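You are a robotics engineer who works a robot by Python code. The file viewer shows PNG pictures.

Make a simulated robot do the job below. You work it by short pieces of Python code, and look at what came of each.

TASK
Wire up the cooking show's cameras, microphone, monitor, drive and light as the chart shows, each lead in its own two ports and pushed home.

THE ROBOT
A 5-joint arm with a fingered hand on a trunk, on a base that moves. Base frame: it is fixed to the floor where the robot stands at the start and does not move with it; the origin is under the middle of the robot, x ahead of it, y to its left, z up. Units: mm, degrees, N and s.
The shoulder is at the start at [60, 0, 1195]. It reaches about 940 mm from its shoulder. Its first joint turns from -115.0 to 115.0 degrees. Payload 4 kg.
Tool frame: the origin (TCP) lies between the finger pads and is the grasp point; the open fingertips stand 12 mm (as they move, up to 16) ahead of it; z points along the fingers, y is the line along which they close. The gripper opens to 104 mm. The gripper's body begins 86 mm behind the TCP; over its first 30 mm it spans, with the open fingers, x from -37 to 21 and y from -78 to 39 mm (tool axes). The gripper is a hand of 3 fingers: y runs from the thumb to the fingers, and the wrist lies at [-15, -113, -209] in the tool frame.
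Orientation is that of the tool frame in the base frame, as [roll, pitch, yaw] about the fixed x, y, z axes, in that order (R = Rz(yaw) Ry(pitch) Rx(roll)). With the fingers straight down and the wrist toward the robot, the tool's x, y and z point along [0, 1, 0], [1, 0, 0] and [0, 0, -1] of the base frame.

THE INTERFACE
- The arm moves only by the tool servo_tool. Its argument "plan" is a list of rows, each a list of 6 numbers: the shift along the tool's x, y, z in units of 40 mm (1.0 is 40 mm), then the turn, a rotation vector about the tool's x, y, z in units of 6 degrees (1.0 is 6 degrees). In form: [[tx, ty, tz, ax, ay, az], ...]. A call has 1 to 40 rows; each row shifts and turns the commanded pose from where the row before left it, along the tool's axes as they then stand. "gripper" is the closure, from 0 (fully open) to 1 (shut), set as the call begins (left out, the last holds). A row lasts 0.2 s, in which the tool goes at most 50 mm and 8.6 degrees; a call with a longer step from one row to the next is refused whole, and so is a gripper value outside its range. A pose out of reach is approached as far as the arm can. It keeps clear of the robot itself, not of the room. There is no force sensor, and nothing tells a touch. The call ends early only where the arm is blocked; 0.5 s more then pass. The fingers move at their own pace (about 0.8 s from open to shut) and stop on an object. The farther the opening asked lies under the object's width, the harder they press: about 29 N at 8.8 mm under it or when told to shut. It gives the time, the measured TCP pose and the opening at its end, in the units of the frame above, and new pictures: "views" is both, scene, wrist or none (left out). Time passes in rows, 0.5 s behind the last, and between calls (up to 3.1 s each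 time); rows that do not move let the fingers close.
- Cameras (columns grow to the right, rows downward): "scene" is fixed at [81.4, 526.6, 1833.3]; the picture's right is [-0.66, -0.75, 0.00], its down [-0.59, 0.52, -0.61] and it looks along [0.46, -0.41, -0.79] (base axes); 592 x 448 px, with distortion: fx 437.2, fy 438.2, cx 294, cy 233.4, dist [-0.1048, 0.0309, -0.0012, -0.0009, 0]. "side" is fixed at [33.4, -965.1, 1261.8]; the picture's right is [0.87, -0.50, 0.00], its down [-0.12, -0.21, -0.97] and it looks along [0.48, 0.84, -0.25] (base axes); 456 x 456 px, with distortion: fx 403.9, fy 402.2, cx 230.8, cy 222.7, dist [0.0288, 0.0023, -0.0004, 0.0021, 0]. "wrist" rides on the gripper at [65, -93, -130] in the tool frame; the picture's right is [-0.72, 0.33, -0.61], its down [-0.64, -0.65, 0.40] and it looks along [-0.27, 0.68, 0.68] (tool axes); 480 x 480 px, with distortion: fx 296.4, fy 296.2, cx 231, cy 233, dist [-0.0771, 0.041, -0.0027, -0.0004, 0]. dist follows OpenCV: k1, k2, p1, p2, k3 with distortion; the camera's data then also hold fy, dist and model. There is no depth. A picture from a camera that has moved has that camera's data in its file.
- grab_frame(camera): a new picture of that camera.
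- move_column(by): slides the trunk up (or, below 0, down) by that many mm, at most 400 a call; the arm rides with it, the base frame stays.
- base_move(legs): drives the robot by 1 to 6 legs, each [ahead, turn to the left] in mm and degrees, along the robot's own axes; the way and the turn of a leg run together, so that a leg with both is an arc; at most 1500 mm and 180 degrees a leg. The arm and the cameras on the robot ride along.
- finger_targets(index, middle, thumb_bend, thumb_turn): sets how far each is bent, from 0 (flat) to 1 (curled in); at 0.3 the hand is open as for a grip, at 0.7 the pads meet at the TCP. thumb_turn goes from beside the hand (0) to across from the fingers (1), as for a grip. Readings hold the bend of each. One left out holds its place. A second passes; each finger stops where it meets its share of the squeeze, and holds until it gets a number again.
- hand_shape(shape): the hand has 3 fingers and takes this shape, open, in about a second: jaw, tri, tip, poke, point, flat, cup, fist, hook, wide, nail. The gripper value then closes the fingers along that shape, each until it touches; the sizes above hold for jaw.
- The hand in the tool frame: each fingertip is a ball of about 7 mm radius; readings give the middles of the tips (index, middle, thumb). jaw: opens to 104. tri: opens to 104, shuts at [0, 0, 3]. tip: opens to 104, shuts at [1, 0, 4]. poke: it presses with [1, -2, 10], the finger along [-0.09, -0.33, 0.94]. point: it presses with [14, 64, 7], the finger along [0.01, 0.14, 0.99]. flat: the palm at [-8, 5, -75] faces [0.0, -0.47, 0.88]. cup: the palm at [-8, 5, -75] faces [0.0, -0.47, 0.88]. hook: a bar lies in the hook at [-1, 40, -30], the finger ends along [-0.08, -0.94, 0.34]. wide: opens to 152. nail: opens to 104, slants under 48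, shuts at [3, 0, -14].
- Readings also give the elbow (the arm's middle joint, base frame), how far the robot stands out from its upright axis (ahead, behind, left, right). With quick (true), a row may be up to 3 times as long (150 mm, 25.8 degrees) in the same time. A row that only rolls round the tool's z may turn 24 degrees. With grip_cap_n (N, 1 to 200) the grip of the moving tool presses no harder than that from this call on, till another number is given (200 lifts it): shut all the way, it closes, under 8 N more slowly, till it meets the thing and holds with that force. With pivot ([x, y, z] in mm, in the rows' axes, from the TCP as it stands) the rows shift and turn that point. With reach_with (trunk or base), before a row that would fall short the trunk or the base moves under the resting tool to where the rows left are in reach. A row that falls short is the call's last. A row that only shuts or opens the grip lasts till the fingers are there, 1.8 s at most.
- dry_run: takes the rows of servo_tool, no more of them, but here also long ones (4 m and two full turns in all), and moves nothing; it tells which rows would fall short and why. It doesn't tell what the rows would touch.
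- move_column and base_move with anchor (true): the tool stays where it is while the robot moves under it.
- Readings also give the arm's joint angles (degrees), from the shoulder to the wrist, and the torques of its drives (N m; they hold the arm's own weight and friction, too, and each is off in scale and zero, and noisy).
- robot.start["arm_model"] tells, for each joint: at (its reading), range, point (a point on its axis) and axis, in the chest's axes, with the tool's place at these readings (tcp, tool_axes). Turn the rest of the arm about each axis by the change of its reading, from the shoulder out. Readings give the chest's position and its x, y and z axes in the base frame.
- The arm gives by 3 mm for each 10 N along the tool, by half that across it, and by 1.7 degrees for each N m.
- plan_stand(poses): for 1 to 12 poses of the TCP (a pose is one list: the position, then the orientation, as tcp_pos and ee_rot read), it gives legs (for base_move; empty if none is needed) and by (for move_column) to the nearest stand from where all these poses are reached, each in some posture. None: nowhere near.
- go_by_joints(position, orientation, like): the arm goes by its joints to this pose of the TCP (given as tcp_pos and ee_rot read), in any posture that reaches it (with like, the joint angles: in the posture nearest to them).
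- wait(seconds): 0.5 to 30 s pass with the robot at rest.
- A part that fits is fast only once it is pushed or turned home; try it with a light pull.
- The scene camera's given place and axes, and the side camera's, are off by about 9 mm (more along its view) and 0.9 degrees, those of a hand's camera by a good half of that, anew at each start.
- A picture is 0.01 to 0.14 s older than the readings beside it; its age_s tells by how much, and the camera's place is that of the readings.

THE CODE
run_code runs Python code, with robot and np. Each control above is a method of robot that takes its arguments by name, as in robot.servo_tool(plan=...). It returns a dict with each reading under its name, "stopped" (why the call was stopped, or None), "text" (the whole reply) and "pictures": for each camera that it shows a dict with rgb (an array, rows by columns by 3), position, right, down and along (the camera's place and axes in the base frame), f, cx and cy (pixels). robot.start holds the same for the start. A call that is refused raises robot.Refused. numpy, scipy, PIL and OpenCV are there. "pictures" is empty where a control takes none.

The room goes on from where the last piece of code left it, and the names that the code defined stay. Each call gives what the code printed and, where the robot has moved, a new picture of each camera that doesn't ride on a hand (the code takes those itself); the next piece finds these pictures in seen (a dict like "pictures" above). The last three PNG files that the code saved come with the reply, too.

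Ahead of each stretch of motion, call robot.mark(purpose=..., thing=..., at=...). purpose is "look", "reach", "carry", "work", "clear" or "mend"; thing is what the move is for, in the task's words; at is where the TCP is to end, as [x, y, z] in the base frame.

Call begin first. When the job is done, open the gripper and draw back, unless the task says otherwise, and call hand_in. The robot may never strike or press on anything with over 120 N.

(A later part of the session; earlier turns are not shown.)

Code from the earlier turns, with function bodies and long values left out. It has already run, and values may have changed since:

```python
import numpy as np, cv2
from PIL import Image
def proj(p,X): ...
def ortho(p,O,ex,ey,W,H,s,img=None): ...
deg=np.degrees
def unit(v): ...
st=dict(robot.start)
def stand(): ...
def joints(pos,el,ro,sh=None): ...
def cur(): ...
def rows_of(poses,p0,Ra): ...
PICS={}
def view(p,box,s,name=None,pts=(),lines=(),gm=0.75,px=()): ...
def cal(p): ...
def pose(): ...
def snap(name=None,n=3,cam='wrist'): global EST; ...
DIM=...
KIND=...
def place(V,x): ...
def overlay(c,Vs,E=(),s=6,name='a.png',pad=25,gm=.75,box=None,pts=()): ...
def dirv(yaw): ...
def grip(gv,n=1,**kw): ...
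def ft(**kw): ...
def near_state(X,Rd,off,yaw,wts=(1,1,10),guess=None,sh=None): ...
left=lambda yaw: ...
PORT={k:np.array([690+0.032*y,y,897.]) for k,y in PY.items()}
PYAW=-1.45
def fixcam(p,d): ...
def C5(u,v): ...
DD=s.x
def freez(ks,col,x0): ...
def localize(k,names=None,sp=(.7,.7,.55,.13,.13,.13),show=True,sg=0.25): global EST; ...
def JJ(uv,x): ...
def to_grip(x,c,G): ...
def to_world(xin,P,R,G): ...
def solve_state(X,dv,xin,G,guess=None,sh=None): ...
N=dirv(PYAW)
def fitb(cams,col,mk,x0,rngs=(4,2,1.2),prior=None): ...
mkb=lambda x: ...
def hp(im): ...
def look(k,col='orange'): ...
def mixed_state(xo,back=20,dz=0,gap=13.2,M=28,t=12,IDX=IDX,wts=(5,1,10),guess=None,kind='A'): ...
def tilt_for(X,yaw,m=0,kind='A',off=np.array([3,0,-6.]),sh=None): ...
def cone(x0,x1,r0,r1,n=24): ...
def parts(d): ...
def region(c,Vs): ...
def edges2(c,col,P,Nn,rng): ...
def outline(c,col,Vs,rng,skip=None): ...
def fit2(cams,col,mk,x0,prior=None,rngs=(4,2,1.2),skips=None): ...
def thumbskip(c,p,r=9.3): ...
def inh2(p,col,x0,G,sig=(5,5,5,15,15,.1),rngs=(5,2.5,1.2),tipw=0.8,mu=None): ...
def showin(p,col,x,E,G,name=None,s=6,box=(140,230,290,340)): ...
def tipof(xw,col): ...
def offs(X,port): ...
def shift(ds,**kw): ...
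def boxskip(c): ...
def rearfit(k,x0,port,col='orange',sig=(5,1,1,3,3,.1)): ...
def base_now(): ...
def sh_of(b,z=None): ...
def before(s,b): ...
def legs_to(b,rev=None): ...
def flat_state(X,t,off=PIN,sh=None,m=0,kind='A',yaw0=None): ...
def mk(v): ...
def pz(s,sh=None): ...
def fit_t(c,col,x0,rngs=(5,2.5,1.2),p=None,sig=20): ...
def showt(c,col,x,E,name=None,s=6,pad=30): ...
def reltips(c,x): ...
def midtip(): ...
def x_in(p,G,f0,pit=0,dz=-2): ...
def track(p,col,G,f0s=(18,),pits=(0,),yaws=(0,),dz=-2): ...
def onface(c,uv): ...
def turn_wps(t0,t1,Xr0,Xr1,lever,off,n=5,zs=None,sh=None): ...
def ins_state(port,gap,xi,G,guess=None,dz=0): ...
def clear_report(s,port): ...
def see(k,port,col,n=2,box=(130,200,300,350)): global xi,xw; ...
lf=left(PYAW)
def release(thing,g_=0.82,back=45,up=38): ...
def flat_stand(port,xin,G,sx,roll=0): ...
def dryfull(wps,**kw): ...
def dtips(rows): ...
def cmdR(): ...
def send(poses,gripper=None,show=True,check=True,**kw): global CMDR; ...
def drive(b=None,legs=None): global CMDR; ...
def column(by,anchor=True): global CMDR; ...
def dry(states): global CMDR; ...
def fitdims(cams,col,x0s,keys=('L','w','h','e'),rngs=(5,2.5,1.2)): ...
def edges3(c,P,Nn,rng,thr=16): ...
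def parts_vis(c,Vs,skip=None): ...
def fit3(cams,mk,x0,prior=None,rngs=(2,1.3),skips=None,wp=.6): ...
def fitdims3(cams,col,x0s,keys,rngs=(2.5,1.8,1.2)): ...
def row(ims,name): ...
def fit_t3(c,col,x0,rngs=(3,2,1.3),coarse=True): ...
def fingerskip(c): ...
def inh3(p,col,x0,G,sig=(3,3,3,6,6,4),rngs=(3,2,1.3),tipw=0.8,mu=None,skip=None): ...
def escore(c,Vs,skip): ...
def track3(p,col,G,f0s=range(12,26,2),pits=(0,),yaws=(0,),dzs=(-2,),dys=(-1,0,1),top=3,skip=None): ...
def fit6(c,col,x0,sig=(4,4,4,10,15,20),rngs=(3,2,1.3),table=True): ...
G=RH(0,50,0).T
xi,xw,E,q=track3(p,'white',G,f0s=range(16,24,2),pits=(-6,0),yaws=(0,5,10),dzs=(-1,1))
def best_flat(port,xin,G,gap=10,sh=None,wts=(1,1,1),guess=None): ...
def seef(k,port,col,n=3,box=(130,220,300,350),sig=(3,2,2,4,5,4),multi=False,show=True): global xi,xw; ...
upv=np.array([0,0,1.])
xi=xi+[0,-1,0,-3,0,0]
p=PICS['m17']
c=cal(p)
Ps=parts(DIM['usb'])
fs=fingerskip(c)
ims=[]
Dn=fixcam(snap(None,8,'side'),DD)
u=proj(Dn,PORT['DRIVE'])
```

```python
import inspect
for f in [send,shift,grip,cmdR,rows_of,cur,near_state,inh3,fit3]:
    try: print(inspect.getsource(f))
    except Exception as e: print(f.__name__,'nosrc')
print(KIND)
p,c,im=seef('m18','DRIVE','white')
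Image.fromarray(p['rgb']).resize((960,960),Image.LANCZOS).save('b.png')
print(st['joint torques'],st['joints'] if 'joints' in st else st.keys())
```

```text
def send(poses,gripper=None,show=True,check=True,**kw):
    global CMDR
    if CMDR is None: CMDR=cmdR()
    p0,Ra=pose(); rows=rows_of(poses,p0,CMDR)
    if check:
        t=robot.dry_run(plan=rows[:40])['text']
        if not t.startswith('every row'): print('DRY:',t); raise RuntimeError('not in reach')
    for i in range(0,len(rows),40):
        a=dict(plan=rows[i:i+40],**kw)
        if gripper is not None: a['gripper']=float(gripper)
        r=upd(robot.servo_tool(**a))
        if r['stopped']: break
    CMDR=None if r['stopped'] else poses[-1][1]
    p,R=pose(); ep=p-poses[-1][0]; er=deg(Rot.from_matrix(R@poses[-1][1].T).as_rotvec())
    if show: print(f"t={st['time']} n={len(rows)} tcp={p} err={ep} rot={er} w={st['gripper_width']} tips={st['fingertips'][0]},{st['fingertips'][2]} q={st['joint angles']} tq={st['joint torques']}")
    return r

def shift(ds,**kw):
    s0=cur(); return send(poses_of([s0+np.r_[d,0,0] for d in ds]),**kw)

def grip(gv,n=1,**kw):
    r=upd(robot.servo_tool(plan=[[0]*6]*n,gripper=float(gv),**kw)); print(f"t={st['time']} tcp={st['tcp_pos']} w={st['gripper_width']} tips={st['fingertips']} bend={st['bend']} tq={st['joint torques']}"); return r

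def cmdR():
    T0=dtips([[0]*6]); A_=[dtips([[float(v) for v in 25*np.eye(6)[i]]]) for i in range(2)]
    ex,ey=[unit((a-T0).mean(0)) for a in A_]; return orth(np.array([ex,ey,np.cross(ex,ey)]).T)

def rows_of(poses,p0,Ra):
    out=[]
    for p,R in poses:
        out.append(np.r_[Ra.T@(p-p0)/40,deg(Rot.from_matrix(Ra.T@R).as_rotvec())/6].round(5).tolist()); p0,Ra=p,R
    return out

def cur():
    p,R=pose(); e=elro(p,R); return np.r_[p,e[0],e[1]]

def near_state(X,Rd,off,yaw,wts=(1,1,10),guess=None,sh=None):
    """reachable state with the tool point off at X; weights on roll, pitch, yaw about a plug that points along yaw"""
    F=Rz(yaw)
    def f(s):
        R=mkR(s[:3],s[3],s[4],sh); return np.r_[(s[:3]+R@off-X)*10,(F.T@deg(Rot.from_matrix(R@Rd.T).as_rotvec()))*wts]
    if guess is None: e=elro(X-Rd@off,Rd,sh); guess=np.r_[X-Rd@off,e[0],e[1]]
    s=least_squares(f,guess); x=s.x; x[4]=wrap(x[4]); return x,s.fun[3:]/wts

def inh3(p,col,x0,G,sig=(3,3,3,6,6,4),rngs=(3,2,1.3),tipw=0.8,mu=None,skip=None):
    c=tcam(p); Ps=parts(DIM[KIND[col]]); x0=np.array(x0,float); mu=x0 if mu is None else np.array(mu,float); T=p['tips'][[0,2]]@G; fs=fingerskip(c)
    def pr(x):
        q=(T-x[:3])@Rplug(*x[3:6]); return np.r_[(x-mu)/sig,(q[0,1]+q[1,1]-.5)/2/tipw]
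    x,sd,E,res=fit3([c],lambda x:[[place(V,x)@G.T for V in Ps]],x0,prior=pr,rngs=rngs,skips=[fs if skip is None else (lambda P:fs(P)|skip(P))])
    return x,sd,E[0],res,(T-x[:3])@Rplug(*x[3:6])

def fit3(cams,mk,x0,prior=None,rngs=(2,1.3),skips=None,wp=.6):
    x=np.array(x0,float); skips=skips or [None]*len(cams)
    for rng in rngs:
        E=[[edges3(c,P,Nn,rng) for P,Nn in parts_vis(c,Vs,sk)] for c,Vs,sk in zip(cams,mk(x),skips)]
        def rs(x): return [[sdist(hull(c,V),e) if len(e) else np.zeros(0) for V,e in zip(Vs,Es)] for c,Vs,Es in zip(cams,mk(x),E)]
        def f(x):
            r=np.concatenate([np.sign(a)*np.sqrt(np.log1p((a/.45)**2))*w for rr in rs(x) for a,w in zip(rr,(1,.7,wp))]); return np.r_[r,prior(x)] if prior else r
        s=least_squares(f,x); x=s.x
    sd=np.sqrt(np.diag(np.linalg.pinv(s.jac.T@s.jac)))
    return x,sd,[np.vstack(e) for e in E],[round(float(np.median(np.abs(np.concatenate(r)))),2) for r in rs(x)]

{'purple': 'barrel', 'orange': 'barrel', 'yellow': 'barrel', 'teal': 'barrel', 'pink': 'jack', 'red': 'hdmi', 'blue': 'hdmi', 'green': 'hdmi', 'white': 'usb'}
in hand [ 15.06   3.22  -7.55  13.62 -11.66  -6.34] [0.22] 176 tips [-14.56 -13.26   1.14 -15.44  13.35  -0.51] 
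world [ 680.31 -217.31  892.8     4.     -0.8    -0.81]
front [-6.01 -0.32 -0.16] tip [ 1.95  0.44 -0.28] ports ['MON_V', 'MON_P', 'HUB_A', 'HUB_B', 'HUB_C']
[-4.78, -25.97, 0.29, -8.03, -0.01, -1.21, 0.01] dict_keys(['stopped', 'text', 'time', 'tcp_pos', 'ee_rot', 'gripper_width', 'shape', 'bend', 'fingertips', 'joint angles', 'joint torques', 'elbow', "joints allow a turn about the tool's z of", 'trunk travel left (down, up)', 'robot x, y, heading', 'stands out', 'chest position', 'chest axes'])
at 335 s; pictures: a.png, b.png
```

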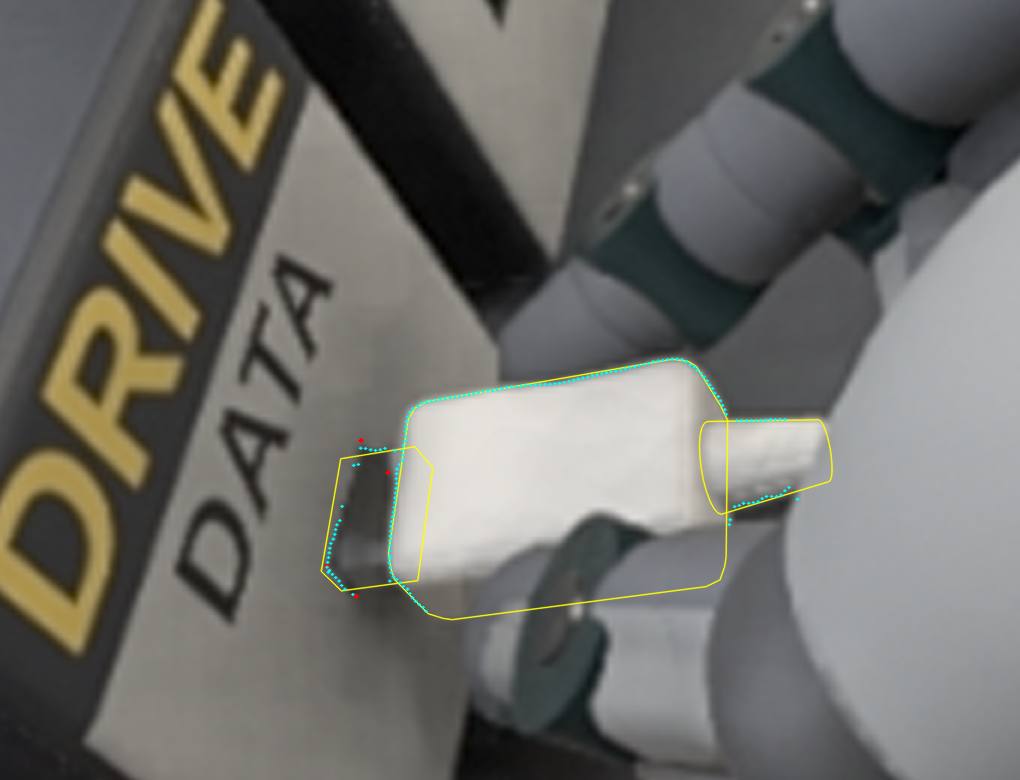

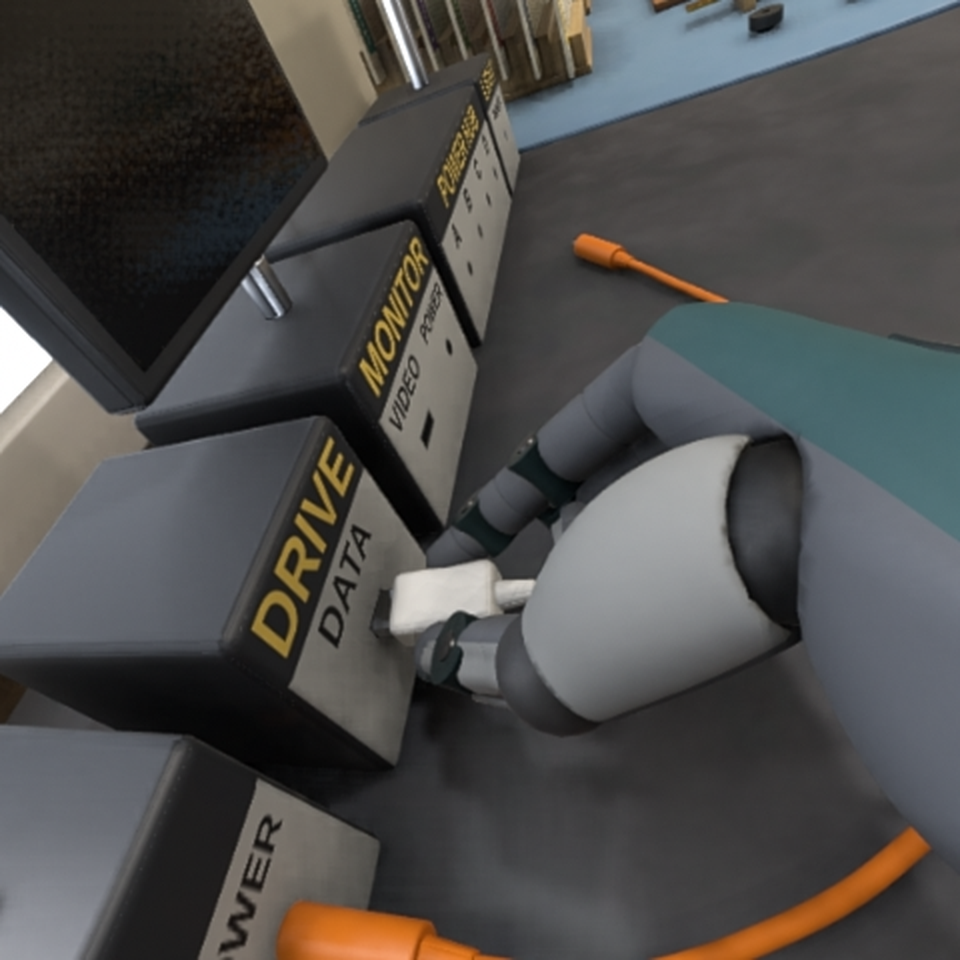

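```python
xi2=xi.copy(); xi2[3]+=0
for w in [(1,1,1),(1,1,3),(1,1,10),(1,3,10),(3,1,10)]:
    s,e=best_flat('DRIVE',xi,G,gap=6,wts=w); print(w,s.round(1),e.round(1),joints(s[:3],s[3],s[4]).round(0))
print(cur(),stand(),base_now())
for sx in (80,130,180,230):
    print(sx,flat_stand('DRIVE',xi,G,sx), flat_stand('DRIVE',xi,G,sx,roll=4), flat_stand('DRIVE',xi,G,sx,roll=-4))
T0=dtips([[0]*6]); print(T0, [pose()[0]+pose()[1]@np.array(t) for t in st['fingertips']])
print(robot.dry_run(plan=[[0]*6])['text'])
```

```text
(1, 1, 1) [ 663.6 -218.3  896.6   29.4   80.7] [ 1.4 -1.4  3.7] [ 30.  86.  49. -15.  81. 663.]
(1, 1, 3) [ 663.5 -217.5  895.4   30.1   85.7] [ 4.8 -4.2  1.3] [ 30.  86.  49. -14.  86. 663.]
(1, 1, 10) [ 663.4 -217.1  895.    30.7   88. ] [ 6.6 -5.3  0.2] [ 30.  86.  49. -14.  88. 663.]
(1, 3, 10) [ 663.6 -217.4  896.8   36.2   87.1] [10.  -0.9  0.2] [ 30.  85.  47.  -5.  87. 667.]
(3, 1, 10) [ 663.3 -216.9  892.5   23.3   88.7] [  1.6 -10.9   0.4] [ 30.  88.  49. -24.  89. 663.]
[ 663.8  -218.46  897.34   29.16   77.09] [  77.63  371.86 1236.32  -17.49] [ 20.4  389.9  -17.49]
80 (np.float64(492.0384323214014), np.float64(712.2099944642067), np.float64(1005.6471772782882)) (np.float64(453.45162930560747), np.float64(688.1933080838924), np.float64(1015.079061600156)) (np.float64(527.2559157651009), np.float64(734.5116214075867), np.float64(995.6662969483307))
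130 (np.float64(426.7006825017672), np.float64(629.9359308019984), np.float64(1005.6471772782882)) (np.float64(391.59484736531016), np.float64(608.655509069779), np.float64(1015.079061600156)) (np.float64(458.7486062321021), np.float64(649.6985831442977), np.float64(995.6662969483307))
180 (np.float64(361.3629326821348), np.float64(547.6618671397915), np.float64(1005.6471772782882)) (np.float64(329.7380654250143), np.float64(529.1177100556669), np.float64(1015.079061600156)) (np.float64(390.24129669905415), np.float64(564.8855448809692), np.float64(995.6662969483307))
230 (np.float64(296.02518286250444), np.float64(465.38780347758626), np.float64(1005.6471772782882)) (np.float64(267.88128348471736), np.float64(449.5799110415537), np.float64(1015.079061600156)) (np.float64(321.73398716605), np.float64(480.0725066176759), np.float64(995.6662969483307))
[[ 668. -230.  894.]
 [ 612. -208.  921.]
 [ 666. -204.  892.]] [array([ 666.73, -231.53,  894.33]), array([ 609.84, -209.2 ,  920.95]), array([ 663.97, -205.08,  892.31])]
every row is in reach
fingertips at the last pose, as now bent (base frame): [[668.0, -230.0, 894.0], [612.0, -208.0, 921.0], [666.0, -204.0, 892.0]]
at 335 s; pictures: scene, side
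```

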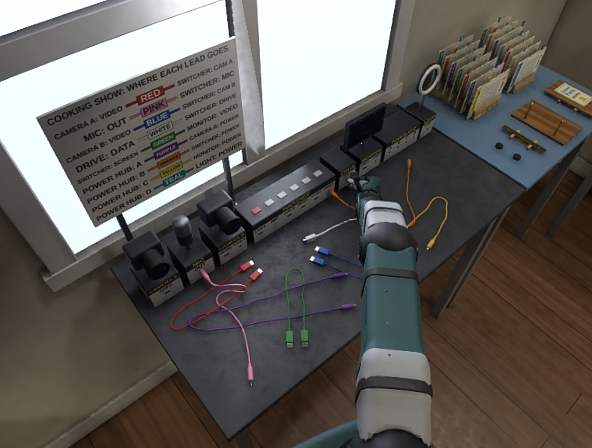

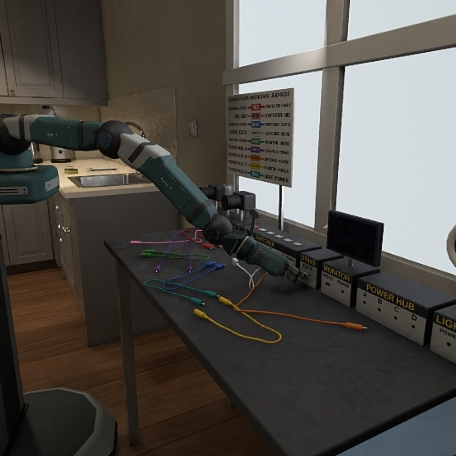

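```python
robot.mark(purpose='work',thing='white lead into DRIVE: DATA',at=[float(v) for v in cur()[:3]+N*6])
lf=left(PYAW)
r=shift([N*2+lf*.3,N*4+lf*.6,N*6+lf*.9])
p,c,im=seef('m19','DRIVE','white')
print(dtips([[0]*6])-np.array([pose()[0]+pose()[1]@np.array(t) for t in st['fingertips']]))
```

```text
t=335.5 n=3 tcp=[ 663.6 -217.9  897.6] err=[-6.22 -0.19  0.26] rot=[ 0.15  0.2  -0.22] w=5.1 tips=[1.5, 12.7, 5.0],[-7.3, -12.1, 1.8] q=[30.2, 85.7, 0.0, 47.9, 0.0, -14.1, 77.0] tq=[-9.45, -28.26, 0.38, -9.51, -0.01, -1.89, 0.03]
in hand [13.68  3.94 -6.39 17.44 -8.66 -5.01] [0.17] 166 tips [-13.96 -13.36   1.08 -13.55  13.04  -1.3 ] 
world [ 680.36 -216.63  893.94    7.54    2.26    0.09]
front [-5.99  0.36  0.98] tip [1.91 1.61 1.29] ports ['MON_V', 'MON_P', 'HUB_A', 'HUB_B', 'HUB_D']
[[ 5.76  1.72 -0.45]
 [ 6.54  1.58 -0.46]
 [ 5.73  1.48 -1.13]]
at 336 s; pictures: scene, side, a.png
```

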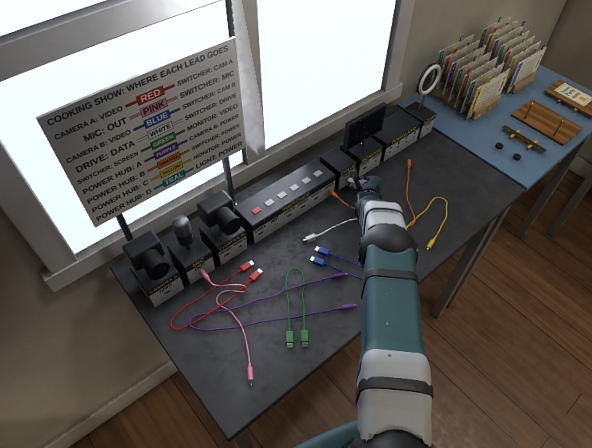

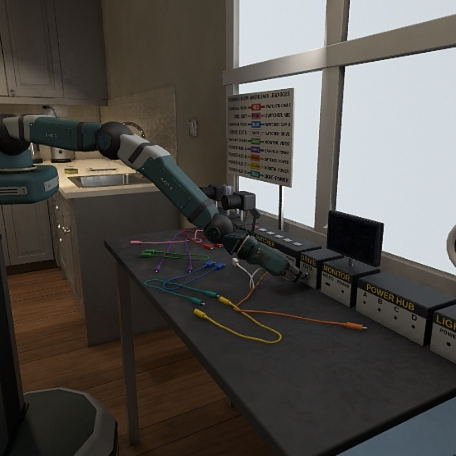

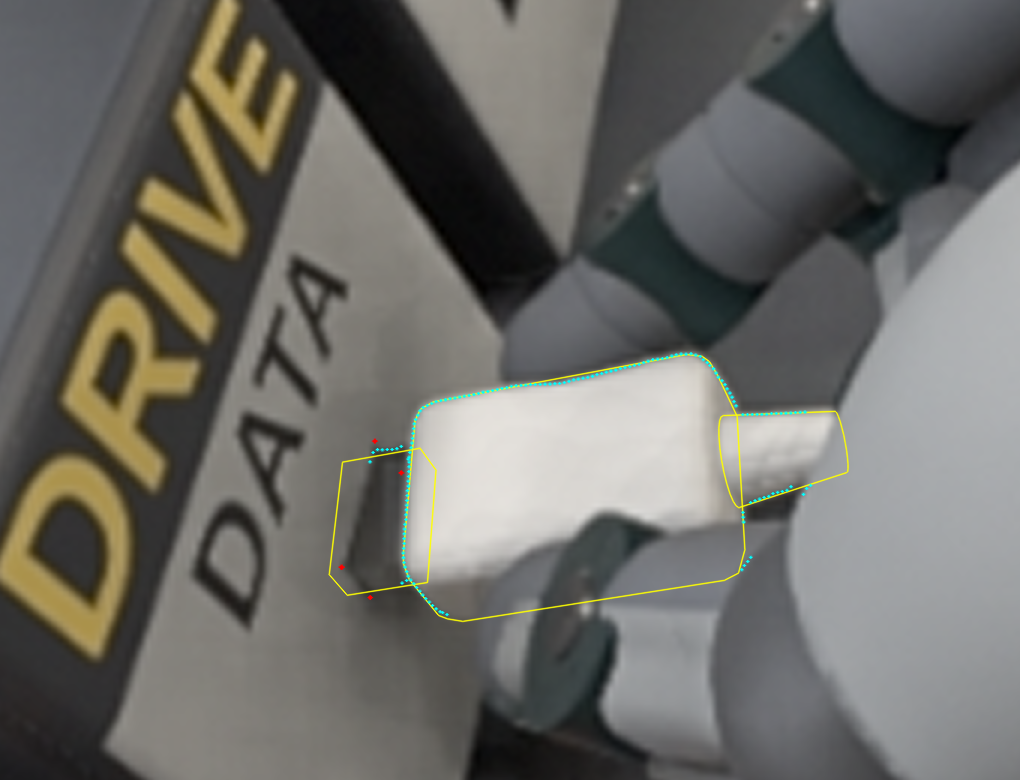

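```python
print(st['text'])
print(robot.start.keys())
import json
print(robot.start['text'][:1500])
```

```text
time: 335.5
tcp_pos: [663.6, -217.9, 897.6]
ee_rot: [-164.7, -58.1, -22.6]
gripper_width: 5.1
shape: tip
bend: [0.63, 1.0, 0.66, 1.0]
fingertips: [[1.5, 12.7, 5.0], [-7.9, -3.4, -59.0], [-7.3, -12.1, 1.8]]
joint angles: [30.2, 85.7, 0.0, 47.9, 0.0, -14.1, 77.0]
joint torques: [-9.45, -28.26, 0.38, -9.51, -0.01, -1.89, 0.03]
elbow: [310.4, 120.1, 1223.6]
joints allow a turn about the tool's z of: [0.0, 0.0]
trunk travel left (down, up): [-747.0, 243.0]
robot x, y, heading: [22.4, 393.7, -17.7]
stands out: [816.0, 286.0, 326.0, 445.0]
chest position: [20.9, 390.3, 1235.9]
chest axes: [[0.9532, -0.3022, 0.0011], [0.3022, 0.9532, 0.0008], [-0.0013, -0.0004, 1.0]]
dict_keys(['stopped', 'text', 'time', 'tcp_pos', 'ee_rot', 'gripper_width', 'shape', 'bend', 'fingertips', 'joint angles', 'joint torques', 'elbow', 'trunk travel left (down, up)', 'robot x, y, heading', 'stands out', 'chest position', 'chest axes', 'pictures', 'arm_model'])
time: 0.0
tcp_pos: [180.1, 366.6, 1202.6]
ee_rot: [-180.0, -0.4, 159.1]
gripper_width: 103.5
shape: jaw
bend: [0.3, 0.3, 0.3, 0.97]
fingertips: [[6.3, 58.5, 2.2], [-10.7, 59.3, 4.2], [0.5, -58.3, 2.3]]
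joint angles: [-69.5, -17.3, 0.0, 132.7, 0.0, 27.6, 0.7]
joint torques: [-0.31, -4.24, 0.21, -7.92, 0.01, -0.65, 0.13]
elbow: [36.5, -61.6, 1528.5]
trunk travel left (down, up): [-708.0, 282.0]
robot x, y, heading: [1.7, 2.2, 0.1]
stands out: [286.0, 286.0, 436.0, 326.0]
chest position: [0.5, 0.4, 1194.9]
chest axes: [[1.0, 0.0, 0.0], [0.0, 1.0, -0.0001], [0.0, 0.0001, 1.0]]
at 336 s; pictures: none, as the robot has not moved
```

```python
def best_views(port,n=4,keys=None):
    out=[]
    for k,p in PICS.items():
        try:
            if 'tips' not in p: continue
            c=cal(p); d=PORT[port]-c['position']; uv=proj(c,PORT[port]); uv=np.ravel(uv)
            if d@c['along']>30 and 15<uv[0]<465 and 15<uv[1]<465: out.append((np.linalg.norm(d)/max(unit(d)@N,.05)**.5,k,round(np.linalg.norm(d)),round(deg(np.arccos(unit(d)@N)))))
        except Exception as e: pass
    return sorted(out)[:n]
for port in ['DRIVE','MON_V','SW_DRIVE','SW_SCREEN','SW_B','CAMB_V','CAMA','SW_A']:
    print(port,[(b[1:]) for b in best_views(port,8)])
print(list(PICS.keys()))
```

```text
DRIVE [('m10', 194, 42), ('m8', 193, 43), ('m9', 194, 43), ('m12', 177, 55), ('m13', 172, 58), ('m11', 187, 52), ('m14', 173, 59), ('m15', 173, 60)]
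MON_V [('m10', 233, 52), ('m8', 234, 52), ('m9', 234, 52), ('j2', 296, 27), ('j3', 297, 27), ('c2', 253, 52), ('c1', 253, 52), ('m12', 220, 63)]
SW_DRIVE [('b1', 284, 54), ('f3', 284, 54), ('n1', 284, 54), ('f1', 284, 54), ('f2', 284, 54), ('a1', 436, 44), ('a3', 437, 44), ('a2', 438, 44)]
SW_SCREEN [('b1', 266, 51), ('f3', 266, 51), ('n1', 266, 51), ('f1', 267, 51), ('f2', 267, 51), ('k0', 197, 82), ('j6', 145, 99), ('j7', 155, 99)]
SW_B [('a1', 422, 42), ('a3', 423, 42), ('a2', 423, 42), ('d1', 729, 52), ('m5', 555, 69), ('s2', 705, 56), ('s1', 818, 55)]
CAMB_V [('m0', 192, 64), ('k11', 165, 76), ('k13', 155, 79), ('k12', 159, 79), ('k10', 374, 22), ('k6', 396, 22), ('k5', 399, 22), ('k8', 411, 14)]
CAMA [('m4', 310, 22), ('m2', 355, 12), ('m3', 356, 10), ('k10', 369, 20), ('m1', 380, 19), ('k6', 388, 18), ('k5', 389, 18), ('m0', 247, 70)]
SW_A [('k10', 417, 34), ('k9', 445, 25), ('k8', 445, 26), ('a3', 410, 41), ('a1', 410, 41), ('a2', 411, 40), ('k6', 439, 33), ('k7', 455, 27)]
['a1', 's1', 'd1', 'a2', 'a3', 'a4', 'a0', 'a5', 'a6', 'a7', 'a8', 'a9', 'a10', 'a11', 'a12', 'd2', 'b1', 'n1', 's2', 'd3', 'f1', 'f2', 'f3', 'c1', 'c2', 'd4', 'c3', 'd5', 'c4', 'd6', 'c5', 'd7', 'c6', 'd8', 'c7', 'c8', 'd9', 'c9', 'c10', 'e1', 'e2', 'e3', 'e4', 'e5', 'e6', 'e7', 'e8', 'e9', 'e10', 'g1', 'g2', 'g3', 'g4', 'g5', 'g6', 'd10', 'h1', 'h2', 'h3', 'h4', 'i1', 'i2', 'i3', 'i4', 'j1', 'j2', 'j3', 'j4', 'j5', 'j6', 'j7', 'j8', 'j9', 'j10', 'j11', 'j12', 'k0', 'k1', 'k2', 'k3', 'k4', 'k5', 'k6', 'k7', 'k8', 'k9', 'k10', 'k11', 'k12', 'k13', 'k14', 'k15', 'k16', 'k17', 'm0', 'm1', 'm2', 'm3', 'm4', 'm5', 'm6', 'm7', 'm8', 'm9', 'm10', 'm11', 'm12', 'm13', 'm14', 'm15', 'm16', 'm17', 'm18', 'm19']
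at 336 s; pictures: none, as the robot has not moved
```

```python
def portcrop(k,port,w=16,h=10,s=16,lo=0,hi=None):
    c=cal(PICS[k]); X=PORT[port]; ey=dirv(PYAW-90)
    im=ortho(c,X-ey*w+[0,0,h],ey,[0,0,-1],2*w,2*h,s).astype(float)
    hi=hi or np.percentile(im,95); return (np.clip((im-lo)/(hi-lo),0,1)**.55*255).astype(np.uint8)
A_=[np.hstack([portcrop(k,pt) for k,pt in r_]) for r_ in [[('m10','DRIVE'),('m8','DRIVE'),('m9','DRIVE')],[('m10','MON_V'),('j2','MON_V'),('m0','CAMB_V')],[('m4','CAMA'),('b1','SW_DRIVE'),('b1','SW_SCREEN')],[('m12','DRIVE'),('m13','DRIVE'),('m14','DRIVE')]]]
Image.fromarray(np.vstack(A_)).save('a.png')
ims=[]
for k in ['m12','m13','m14','m15','m17','m19']:
    im=PICS[k]['rgb'][265:335,160:240].astype(float); ims.append(cv2.resize((np.clip(im/200,0,1)**.6*255).astype(np.uint8),None,fx=7,fy=7,interpolation=cv2.INTER_CUBIC))
Image.fromarray(np.vstack([np.hstack(ims[:3]),np.hstack(ims[3:])])).save('b.png')
```

```text
at 336 s; pictures: a.png, b.png
```

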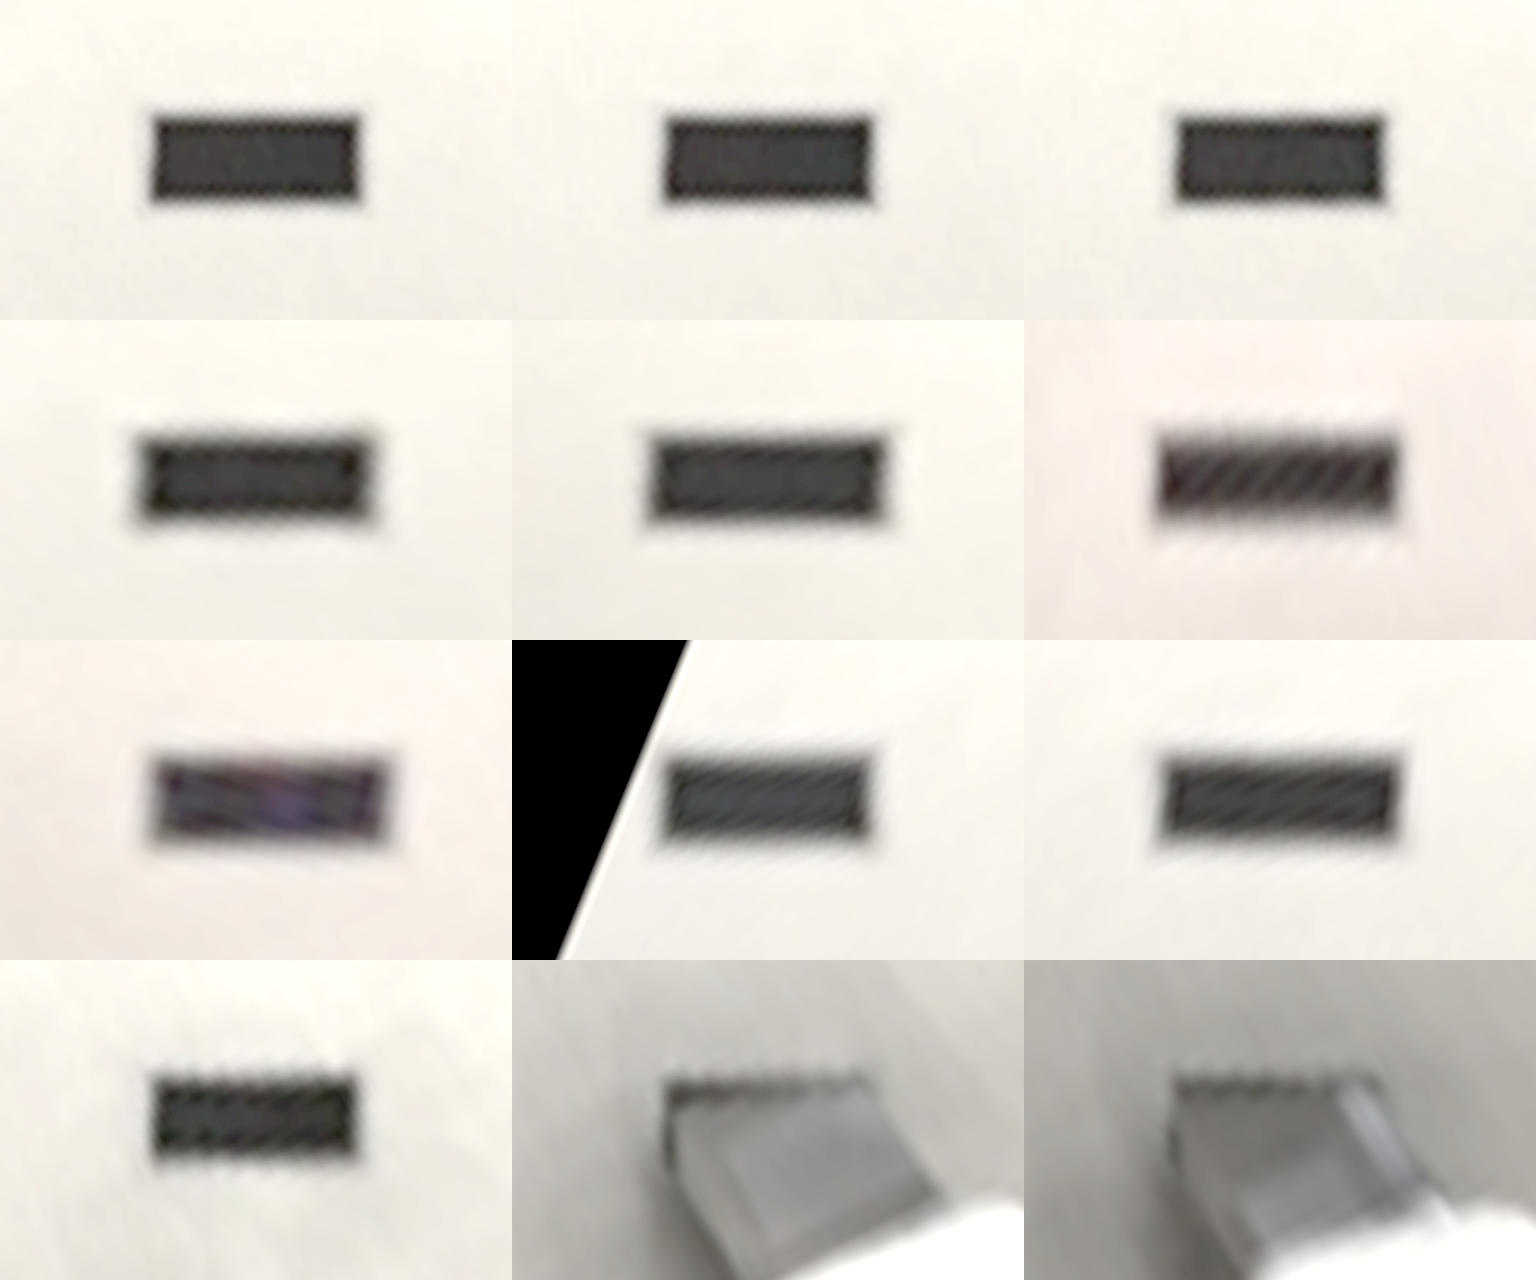

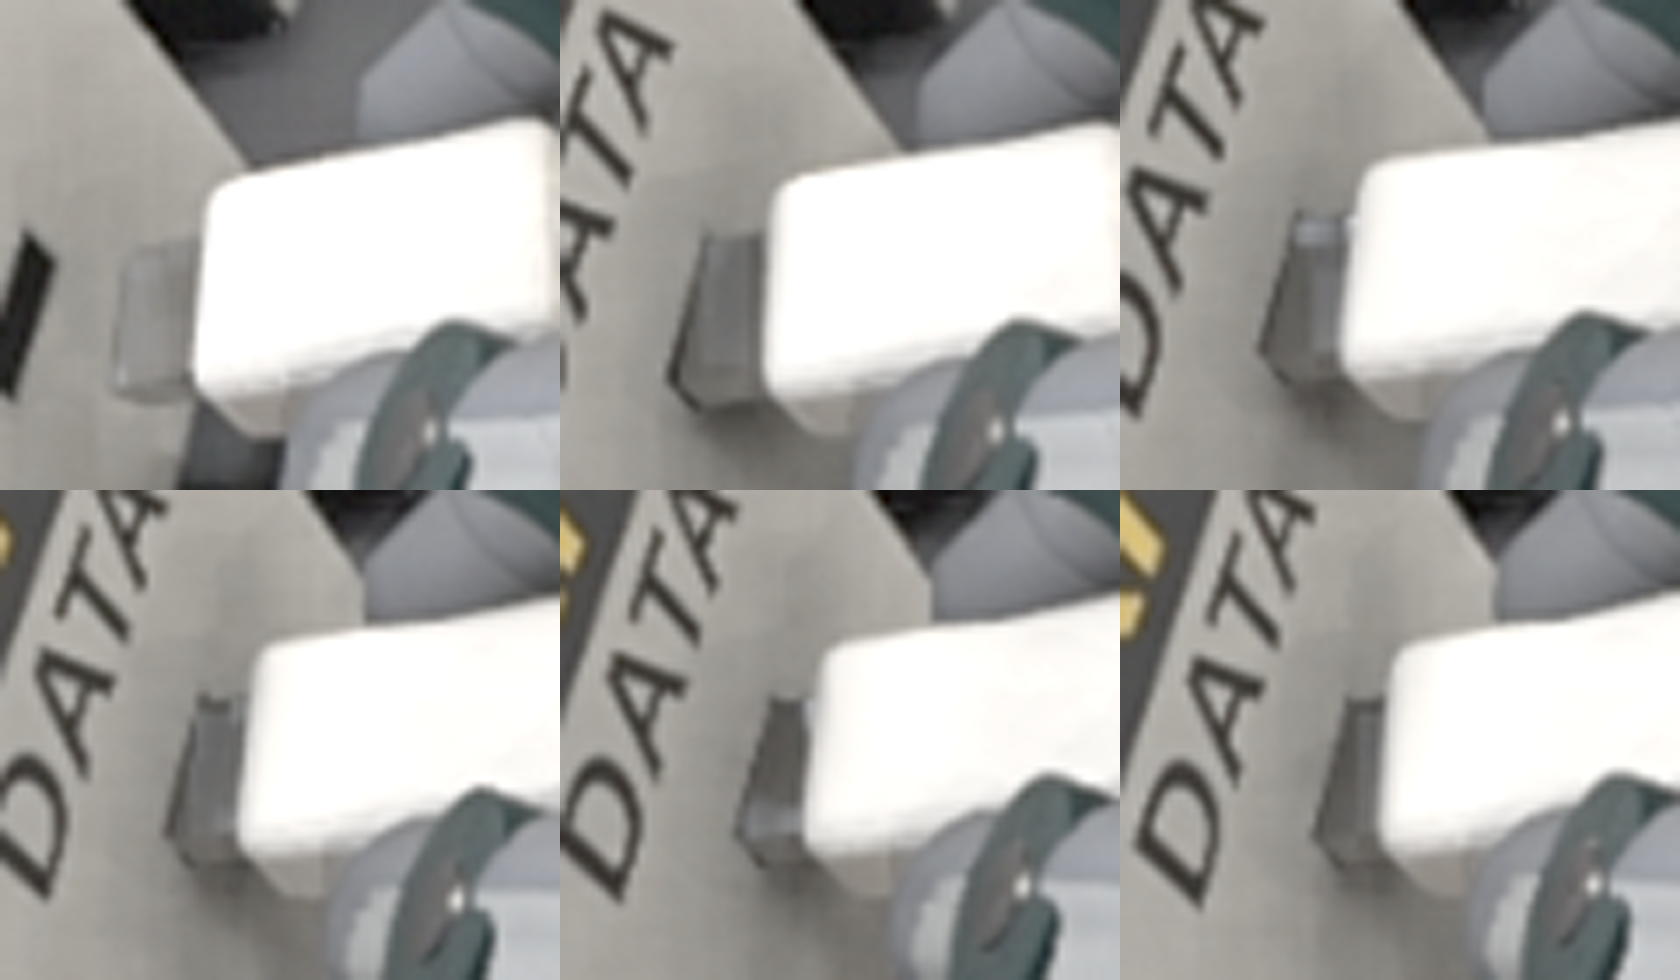

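```python
robot.mark(purpose='mend',thing='white lead: square the plug at DRIVE: DATA',at=[float(v) for v in cur()[:3]])
r=shift([-N*3-lf*.6,-N*6-lf*1.2])
r=ft(thumb_turn=0.92)
p,c,im=seef('m20','DRIVE','white')
def tipline():
    P,R=pose(); T=np.array([P+R@np.array(t) for t in st['fingertips']]); u=T[2]-T[0]
    return deg(np.arctan2(-(u@N),u@lf)), deg(np.arctan2(u[2],np.hypot(u[0],u[1]))), np.linalg.norm(u)
print('tip line yaw, roll',tipline())
```

```text
t=336.7 n=2 tcp=[ 663.1 -217.9  897.3] err=[ 3.82  1.81 -0.23] rot=[0.08 0.04 0.28] w=5.4 tips=[1.5, 12.7, 5.0],[-7.4, -12.9, 1.8] q=[30.4, 85.4, 0.0, 48.5, 0.0, -14.1, 77.1] tq=[-3.94, -25.54, 0.18, -7.72, -0.03, -1.22, 0.01]
t=337.6 w=11.7 tips=[[1.5, 12.7, 5.0], [-7.9, -3.4, -59.0], [-3.1, -13.6, 2.2]] bend=[0.64, 1.0, 0.66, 1.0] shape=fingers
in hand [ 17.15   2.06  -7.44  10.81  -8.99 -11.13] [0.16] 144 tips [-15.57 -12.53   0.57 -15.38  14.09   4.06] 
world [ 681.37 -217.28  891.94    1.14    1.07   -4.74]
front [-4.95 -0.26 -1.02] tip [ 3.04  0.1  -0.87] ports ['MON_V', 'MON_P', 'HUB_A', 'HUB_B', 'HUB_C']
tip line yaw, roll (np.float64(2.2344926868196215), np.float64(2.7321944983998865), np.float64(26.84567004192669))
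at 338 s; pictures: scene, side, a.png
```

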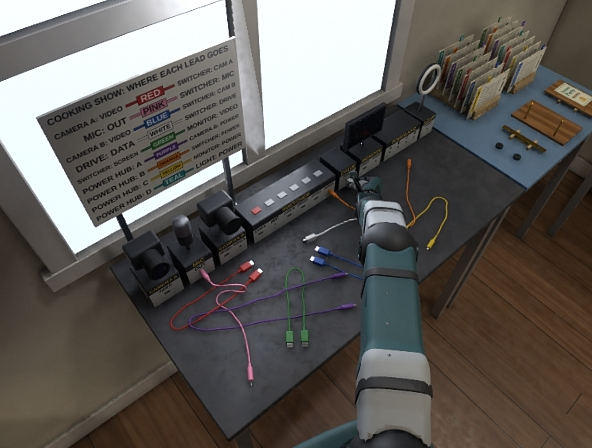

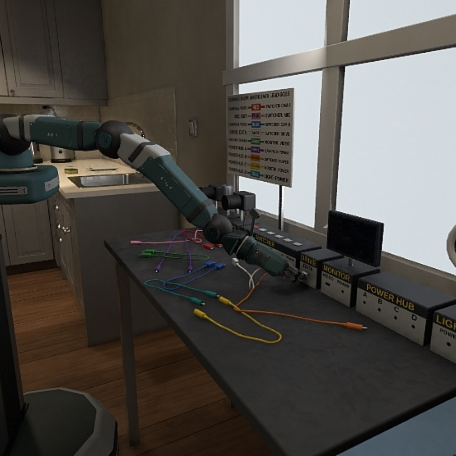

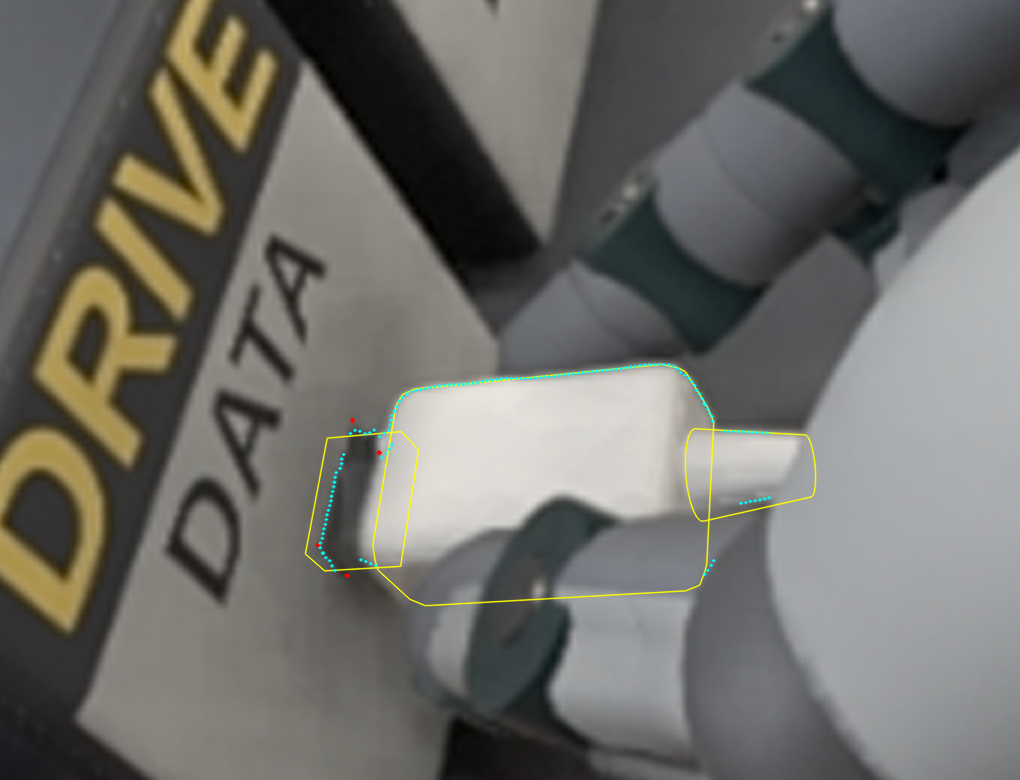

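```python
robot.mark(purpose='work',thing='white lead into DRIVE: DATA',at=[float(v) for v in cur()[:3]+N*4])
r=shift([N*3,N*6,N*9])
xi=to_grip(np.r_[PORT['DRIVE']-N*1,PYAW,0,0],dict(P=pose()[0],R=pose()[1]),G)
p,c,im=seef('m21','DRIVE','white',multi=True)
print(xi,xw,tipline())
def lag(): return (dtips([[0]*6])-np.array([pose()[0]+pose()[1]@np.array(t) for t in st['fingertips']])).mean(0)@np.array([N,lf,[0,0,1]]).T
print('lag',lag())
```

```text
t=339.3 n=3 tcp=[ 666.9 -218.3  896.8] err=[-5.19 -1.09  0.43] rot=[-0.05  0.26 -0.08] w=11.7 tips=[1.5, 12.7, 5.0],[-3.1, -13.6, 2.2] q=[30.0, 86.2, 0.0, 46.8, 0.0, -13.1, 76.6] tq=[-9.76, -30.89, 0.22, -12.19, -0.01, -2.79, 0.39]
in hand [15.15  2.96 -5.21  8.75 -9.49 -1.82] sd [0.2  0.25 0.33 0.63 0.77 1.13] [0.13] 141 48 tips [-12.96 -13.93   0.58 -13.71  12.88  -0.44] 
world [ 684.07 -216.69  893.51   -0.52    0.01    4.93]
front [-2.27  0.39  0.55] tip [5.73 0.53 0.55] ports ['MON_V', 'MON_P', 'HUB_A', 'HUB_B']
[15.15  2.96 -5.21  8.75 -9.49 -1.82] [ 684.07 -216.69  893.51   -0.52    0.01    4.93] (np.float64(2.5244258885954327), np.float64(2.743058514770037), np.float64(26.845670041926695))
lag [ 7.41 -0.15  1.16]
at 339 s; pictures: scene, side, a.png
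```

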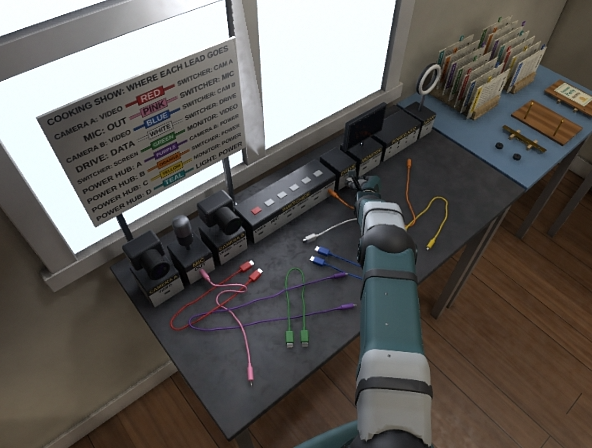

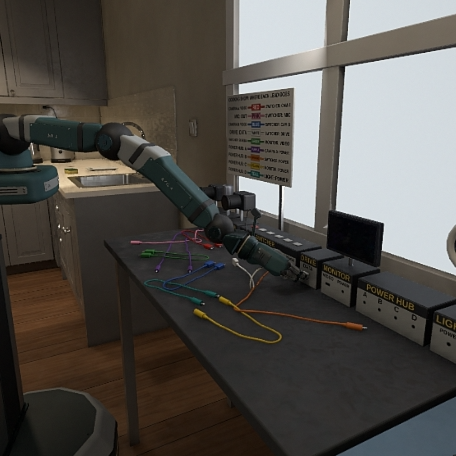

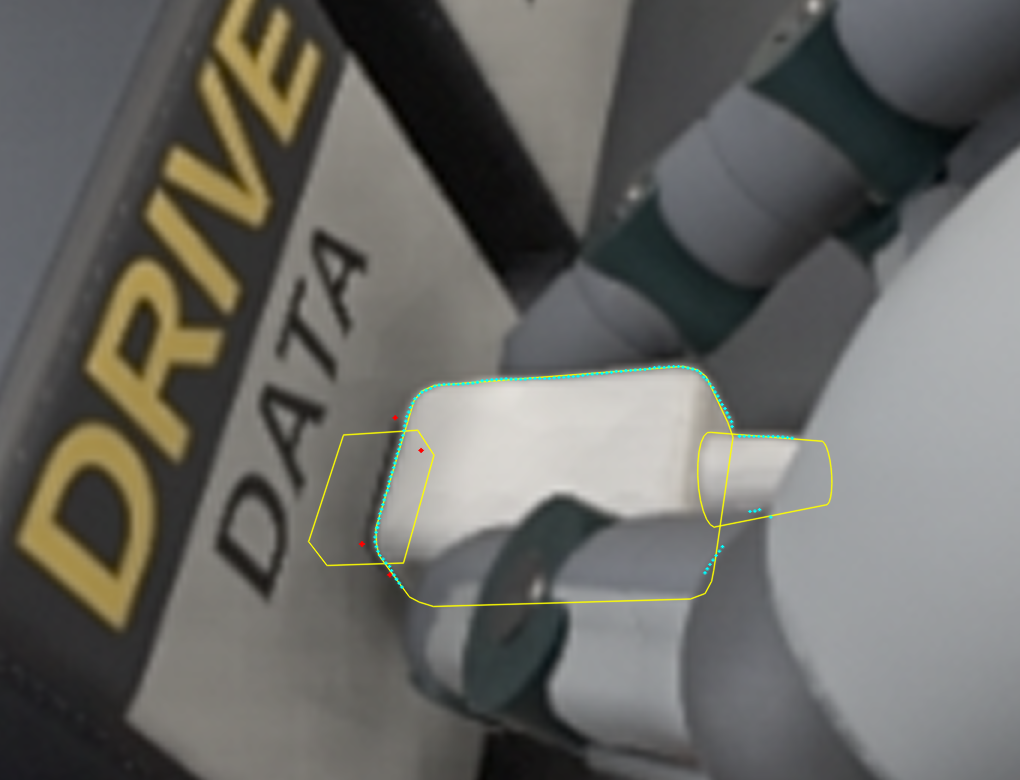

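```python
for k,port,col in (('j11','SW_POWER','orange'),('j12','SW_POWER','orange'),('k16','MIC','pink'),('k17','MIC','pink'),('m10','SW_POWER','orange'),('m11','SW_POWER','orange'),('m0','MIC','pink')):
    try:
        c=cal(PICS[k]); x0=np.r_[PORT[port],PYAW,0,0]
        mk_=lambda v:[[place(V,np.r_[PORT[port]+N*v[0]+lf*v[1]+[0,0,v[2]],PYAW,0,0]) for V in parts(DIM[KIND[col]])][:2]]
        sk=fingerskip(c) if False else None
        x,sd,E,res=fit3([c],mk_,[-.5,0,0],prior=lambda v:np.r_[v[1:]/.3],rngs=(3,2,1.3))
        print(k,port,x,sd,res,len(E[0]))
    except Exception as e: print(k,e)
ims=[]
for k,port in (('j12','SW_POWER'),('k17','MIC'),('m11','SW_POWER'),('m21','DRIVE')):
    c=cal(PICS[k]); u,v=np.ravel(proj(c,PORT[port])).astype(int); 
    a=np.linspace(0,2*np.pi,24); ring=[PORT[port]+5.9*(np.cos(t)*lf+np.sin(t)*np.array([0,0,1])) for t in a] if port!='DRIVE' else [PORT[port]+lf*y+[0,0,5.85] for y in np.linspace(-7,7,10)]
    ims.append(overlay(c,[],[],s=8,name=None,box=np.array([u-25,v-30,u+35,v+30]),pts=ring))
row(ims,'a.png')
```

```text
j11 list index out of range
j12 list index out of range
k16 list index out of range
k17 list index out of range
m10 list index out of range
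m11 list index out of range
m0 list index out of range
Traceback (most recent call last):
  File "code165", line 13, in <module>
    ims.append(overlay(c,[],[],s=8,name=None,box=np.array([u-25,v-30,u+35,v+30]),pts=ring))
               ~~~~~~~^^^^^^^^^^^^^^^^^^^^^^^^^^^^^^^^^^^^^^^^^^^^^^^^^^^^^^^^^^^^^^^^^^^^
  File "code19", line 54, in overlay
    Hs=[hull(c,V) for V in Vs]; a=np.vstack(Hs)
                                  ~~~~~~~~~^^^^
ValueError: need at least one array to concatenate
at 339 s; pictures: none, as the robot has not moved
```

```python
ims=[]
for k,port,col in (('j12','SW_POWER','orange'),('k17','MIC','pink'),('m11','SW_POWER','orange'),('m21','DRIVE','white')):
    c=cal(PICS[k]); u,v=np.ravel(proj(c,PORT[port])).astype(int)
    ims.append(overlay(c,[place(V,np.r_[PORT[port],PYAW,0,0]) for V in parts(DIM[KIND[col]])[:2]],[],s=6,name=None,box=np.array([u-20,v-35,u+60,v+35])))
row(ims,'a.png')
```

```text
at 339 s; pictures: a.png
```

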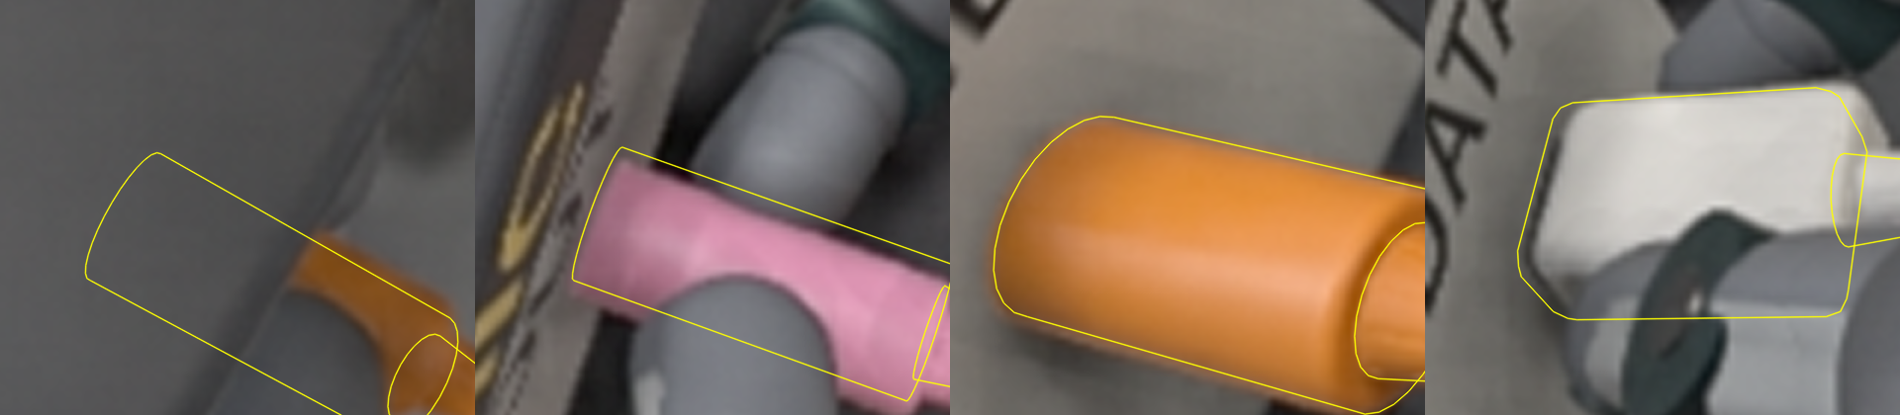

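```python
r=shift([N*2.5+[0,0,-.4],N*5+[0,0,-.8]])
p,c,im=seef('m22','DRIVE','white',multi=True)
print('lag',lag())
```

```text
t=340.1 n=2 tcp=[ 669.4 -217.8  894.4] err=[-3.59 -0.2  -0.81] rot=[0.19 0.41 0.01] w=11.7 tips=[0.1, 11.7, 5.3],[-2.3, -14.3, 3.1] q=[29.9, 86.9, 0.0, 45.1, 0.0, -11.4, 76.3] tq=[-11.21, -31.33, 0.11, -13.13, -0.01, -3.16, 0.35]
in hand [14.36  3.61 -3.98  8.19 -8.44  0.04] sd [0.19 0.27 0.34 0.54 0.65 1.07] [0.11] 149 45 tips [-12.28 -13.7   -1.15 -11.71  12.5   -1.52] 
world [ 685.97 -216.54  893.88   -0.9     0.49    7.05]
front [-0.38  0.59  0.92] tip [7.62 0.67 0.99] ports ['MON_V', 'MON_P', 'HUB_A', 'HUB_B']
lag [8.59 0.31 1.  ]
at 340 s; pictures: scene, side, a.png
```

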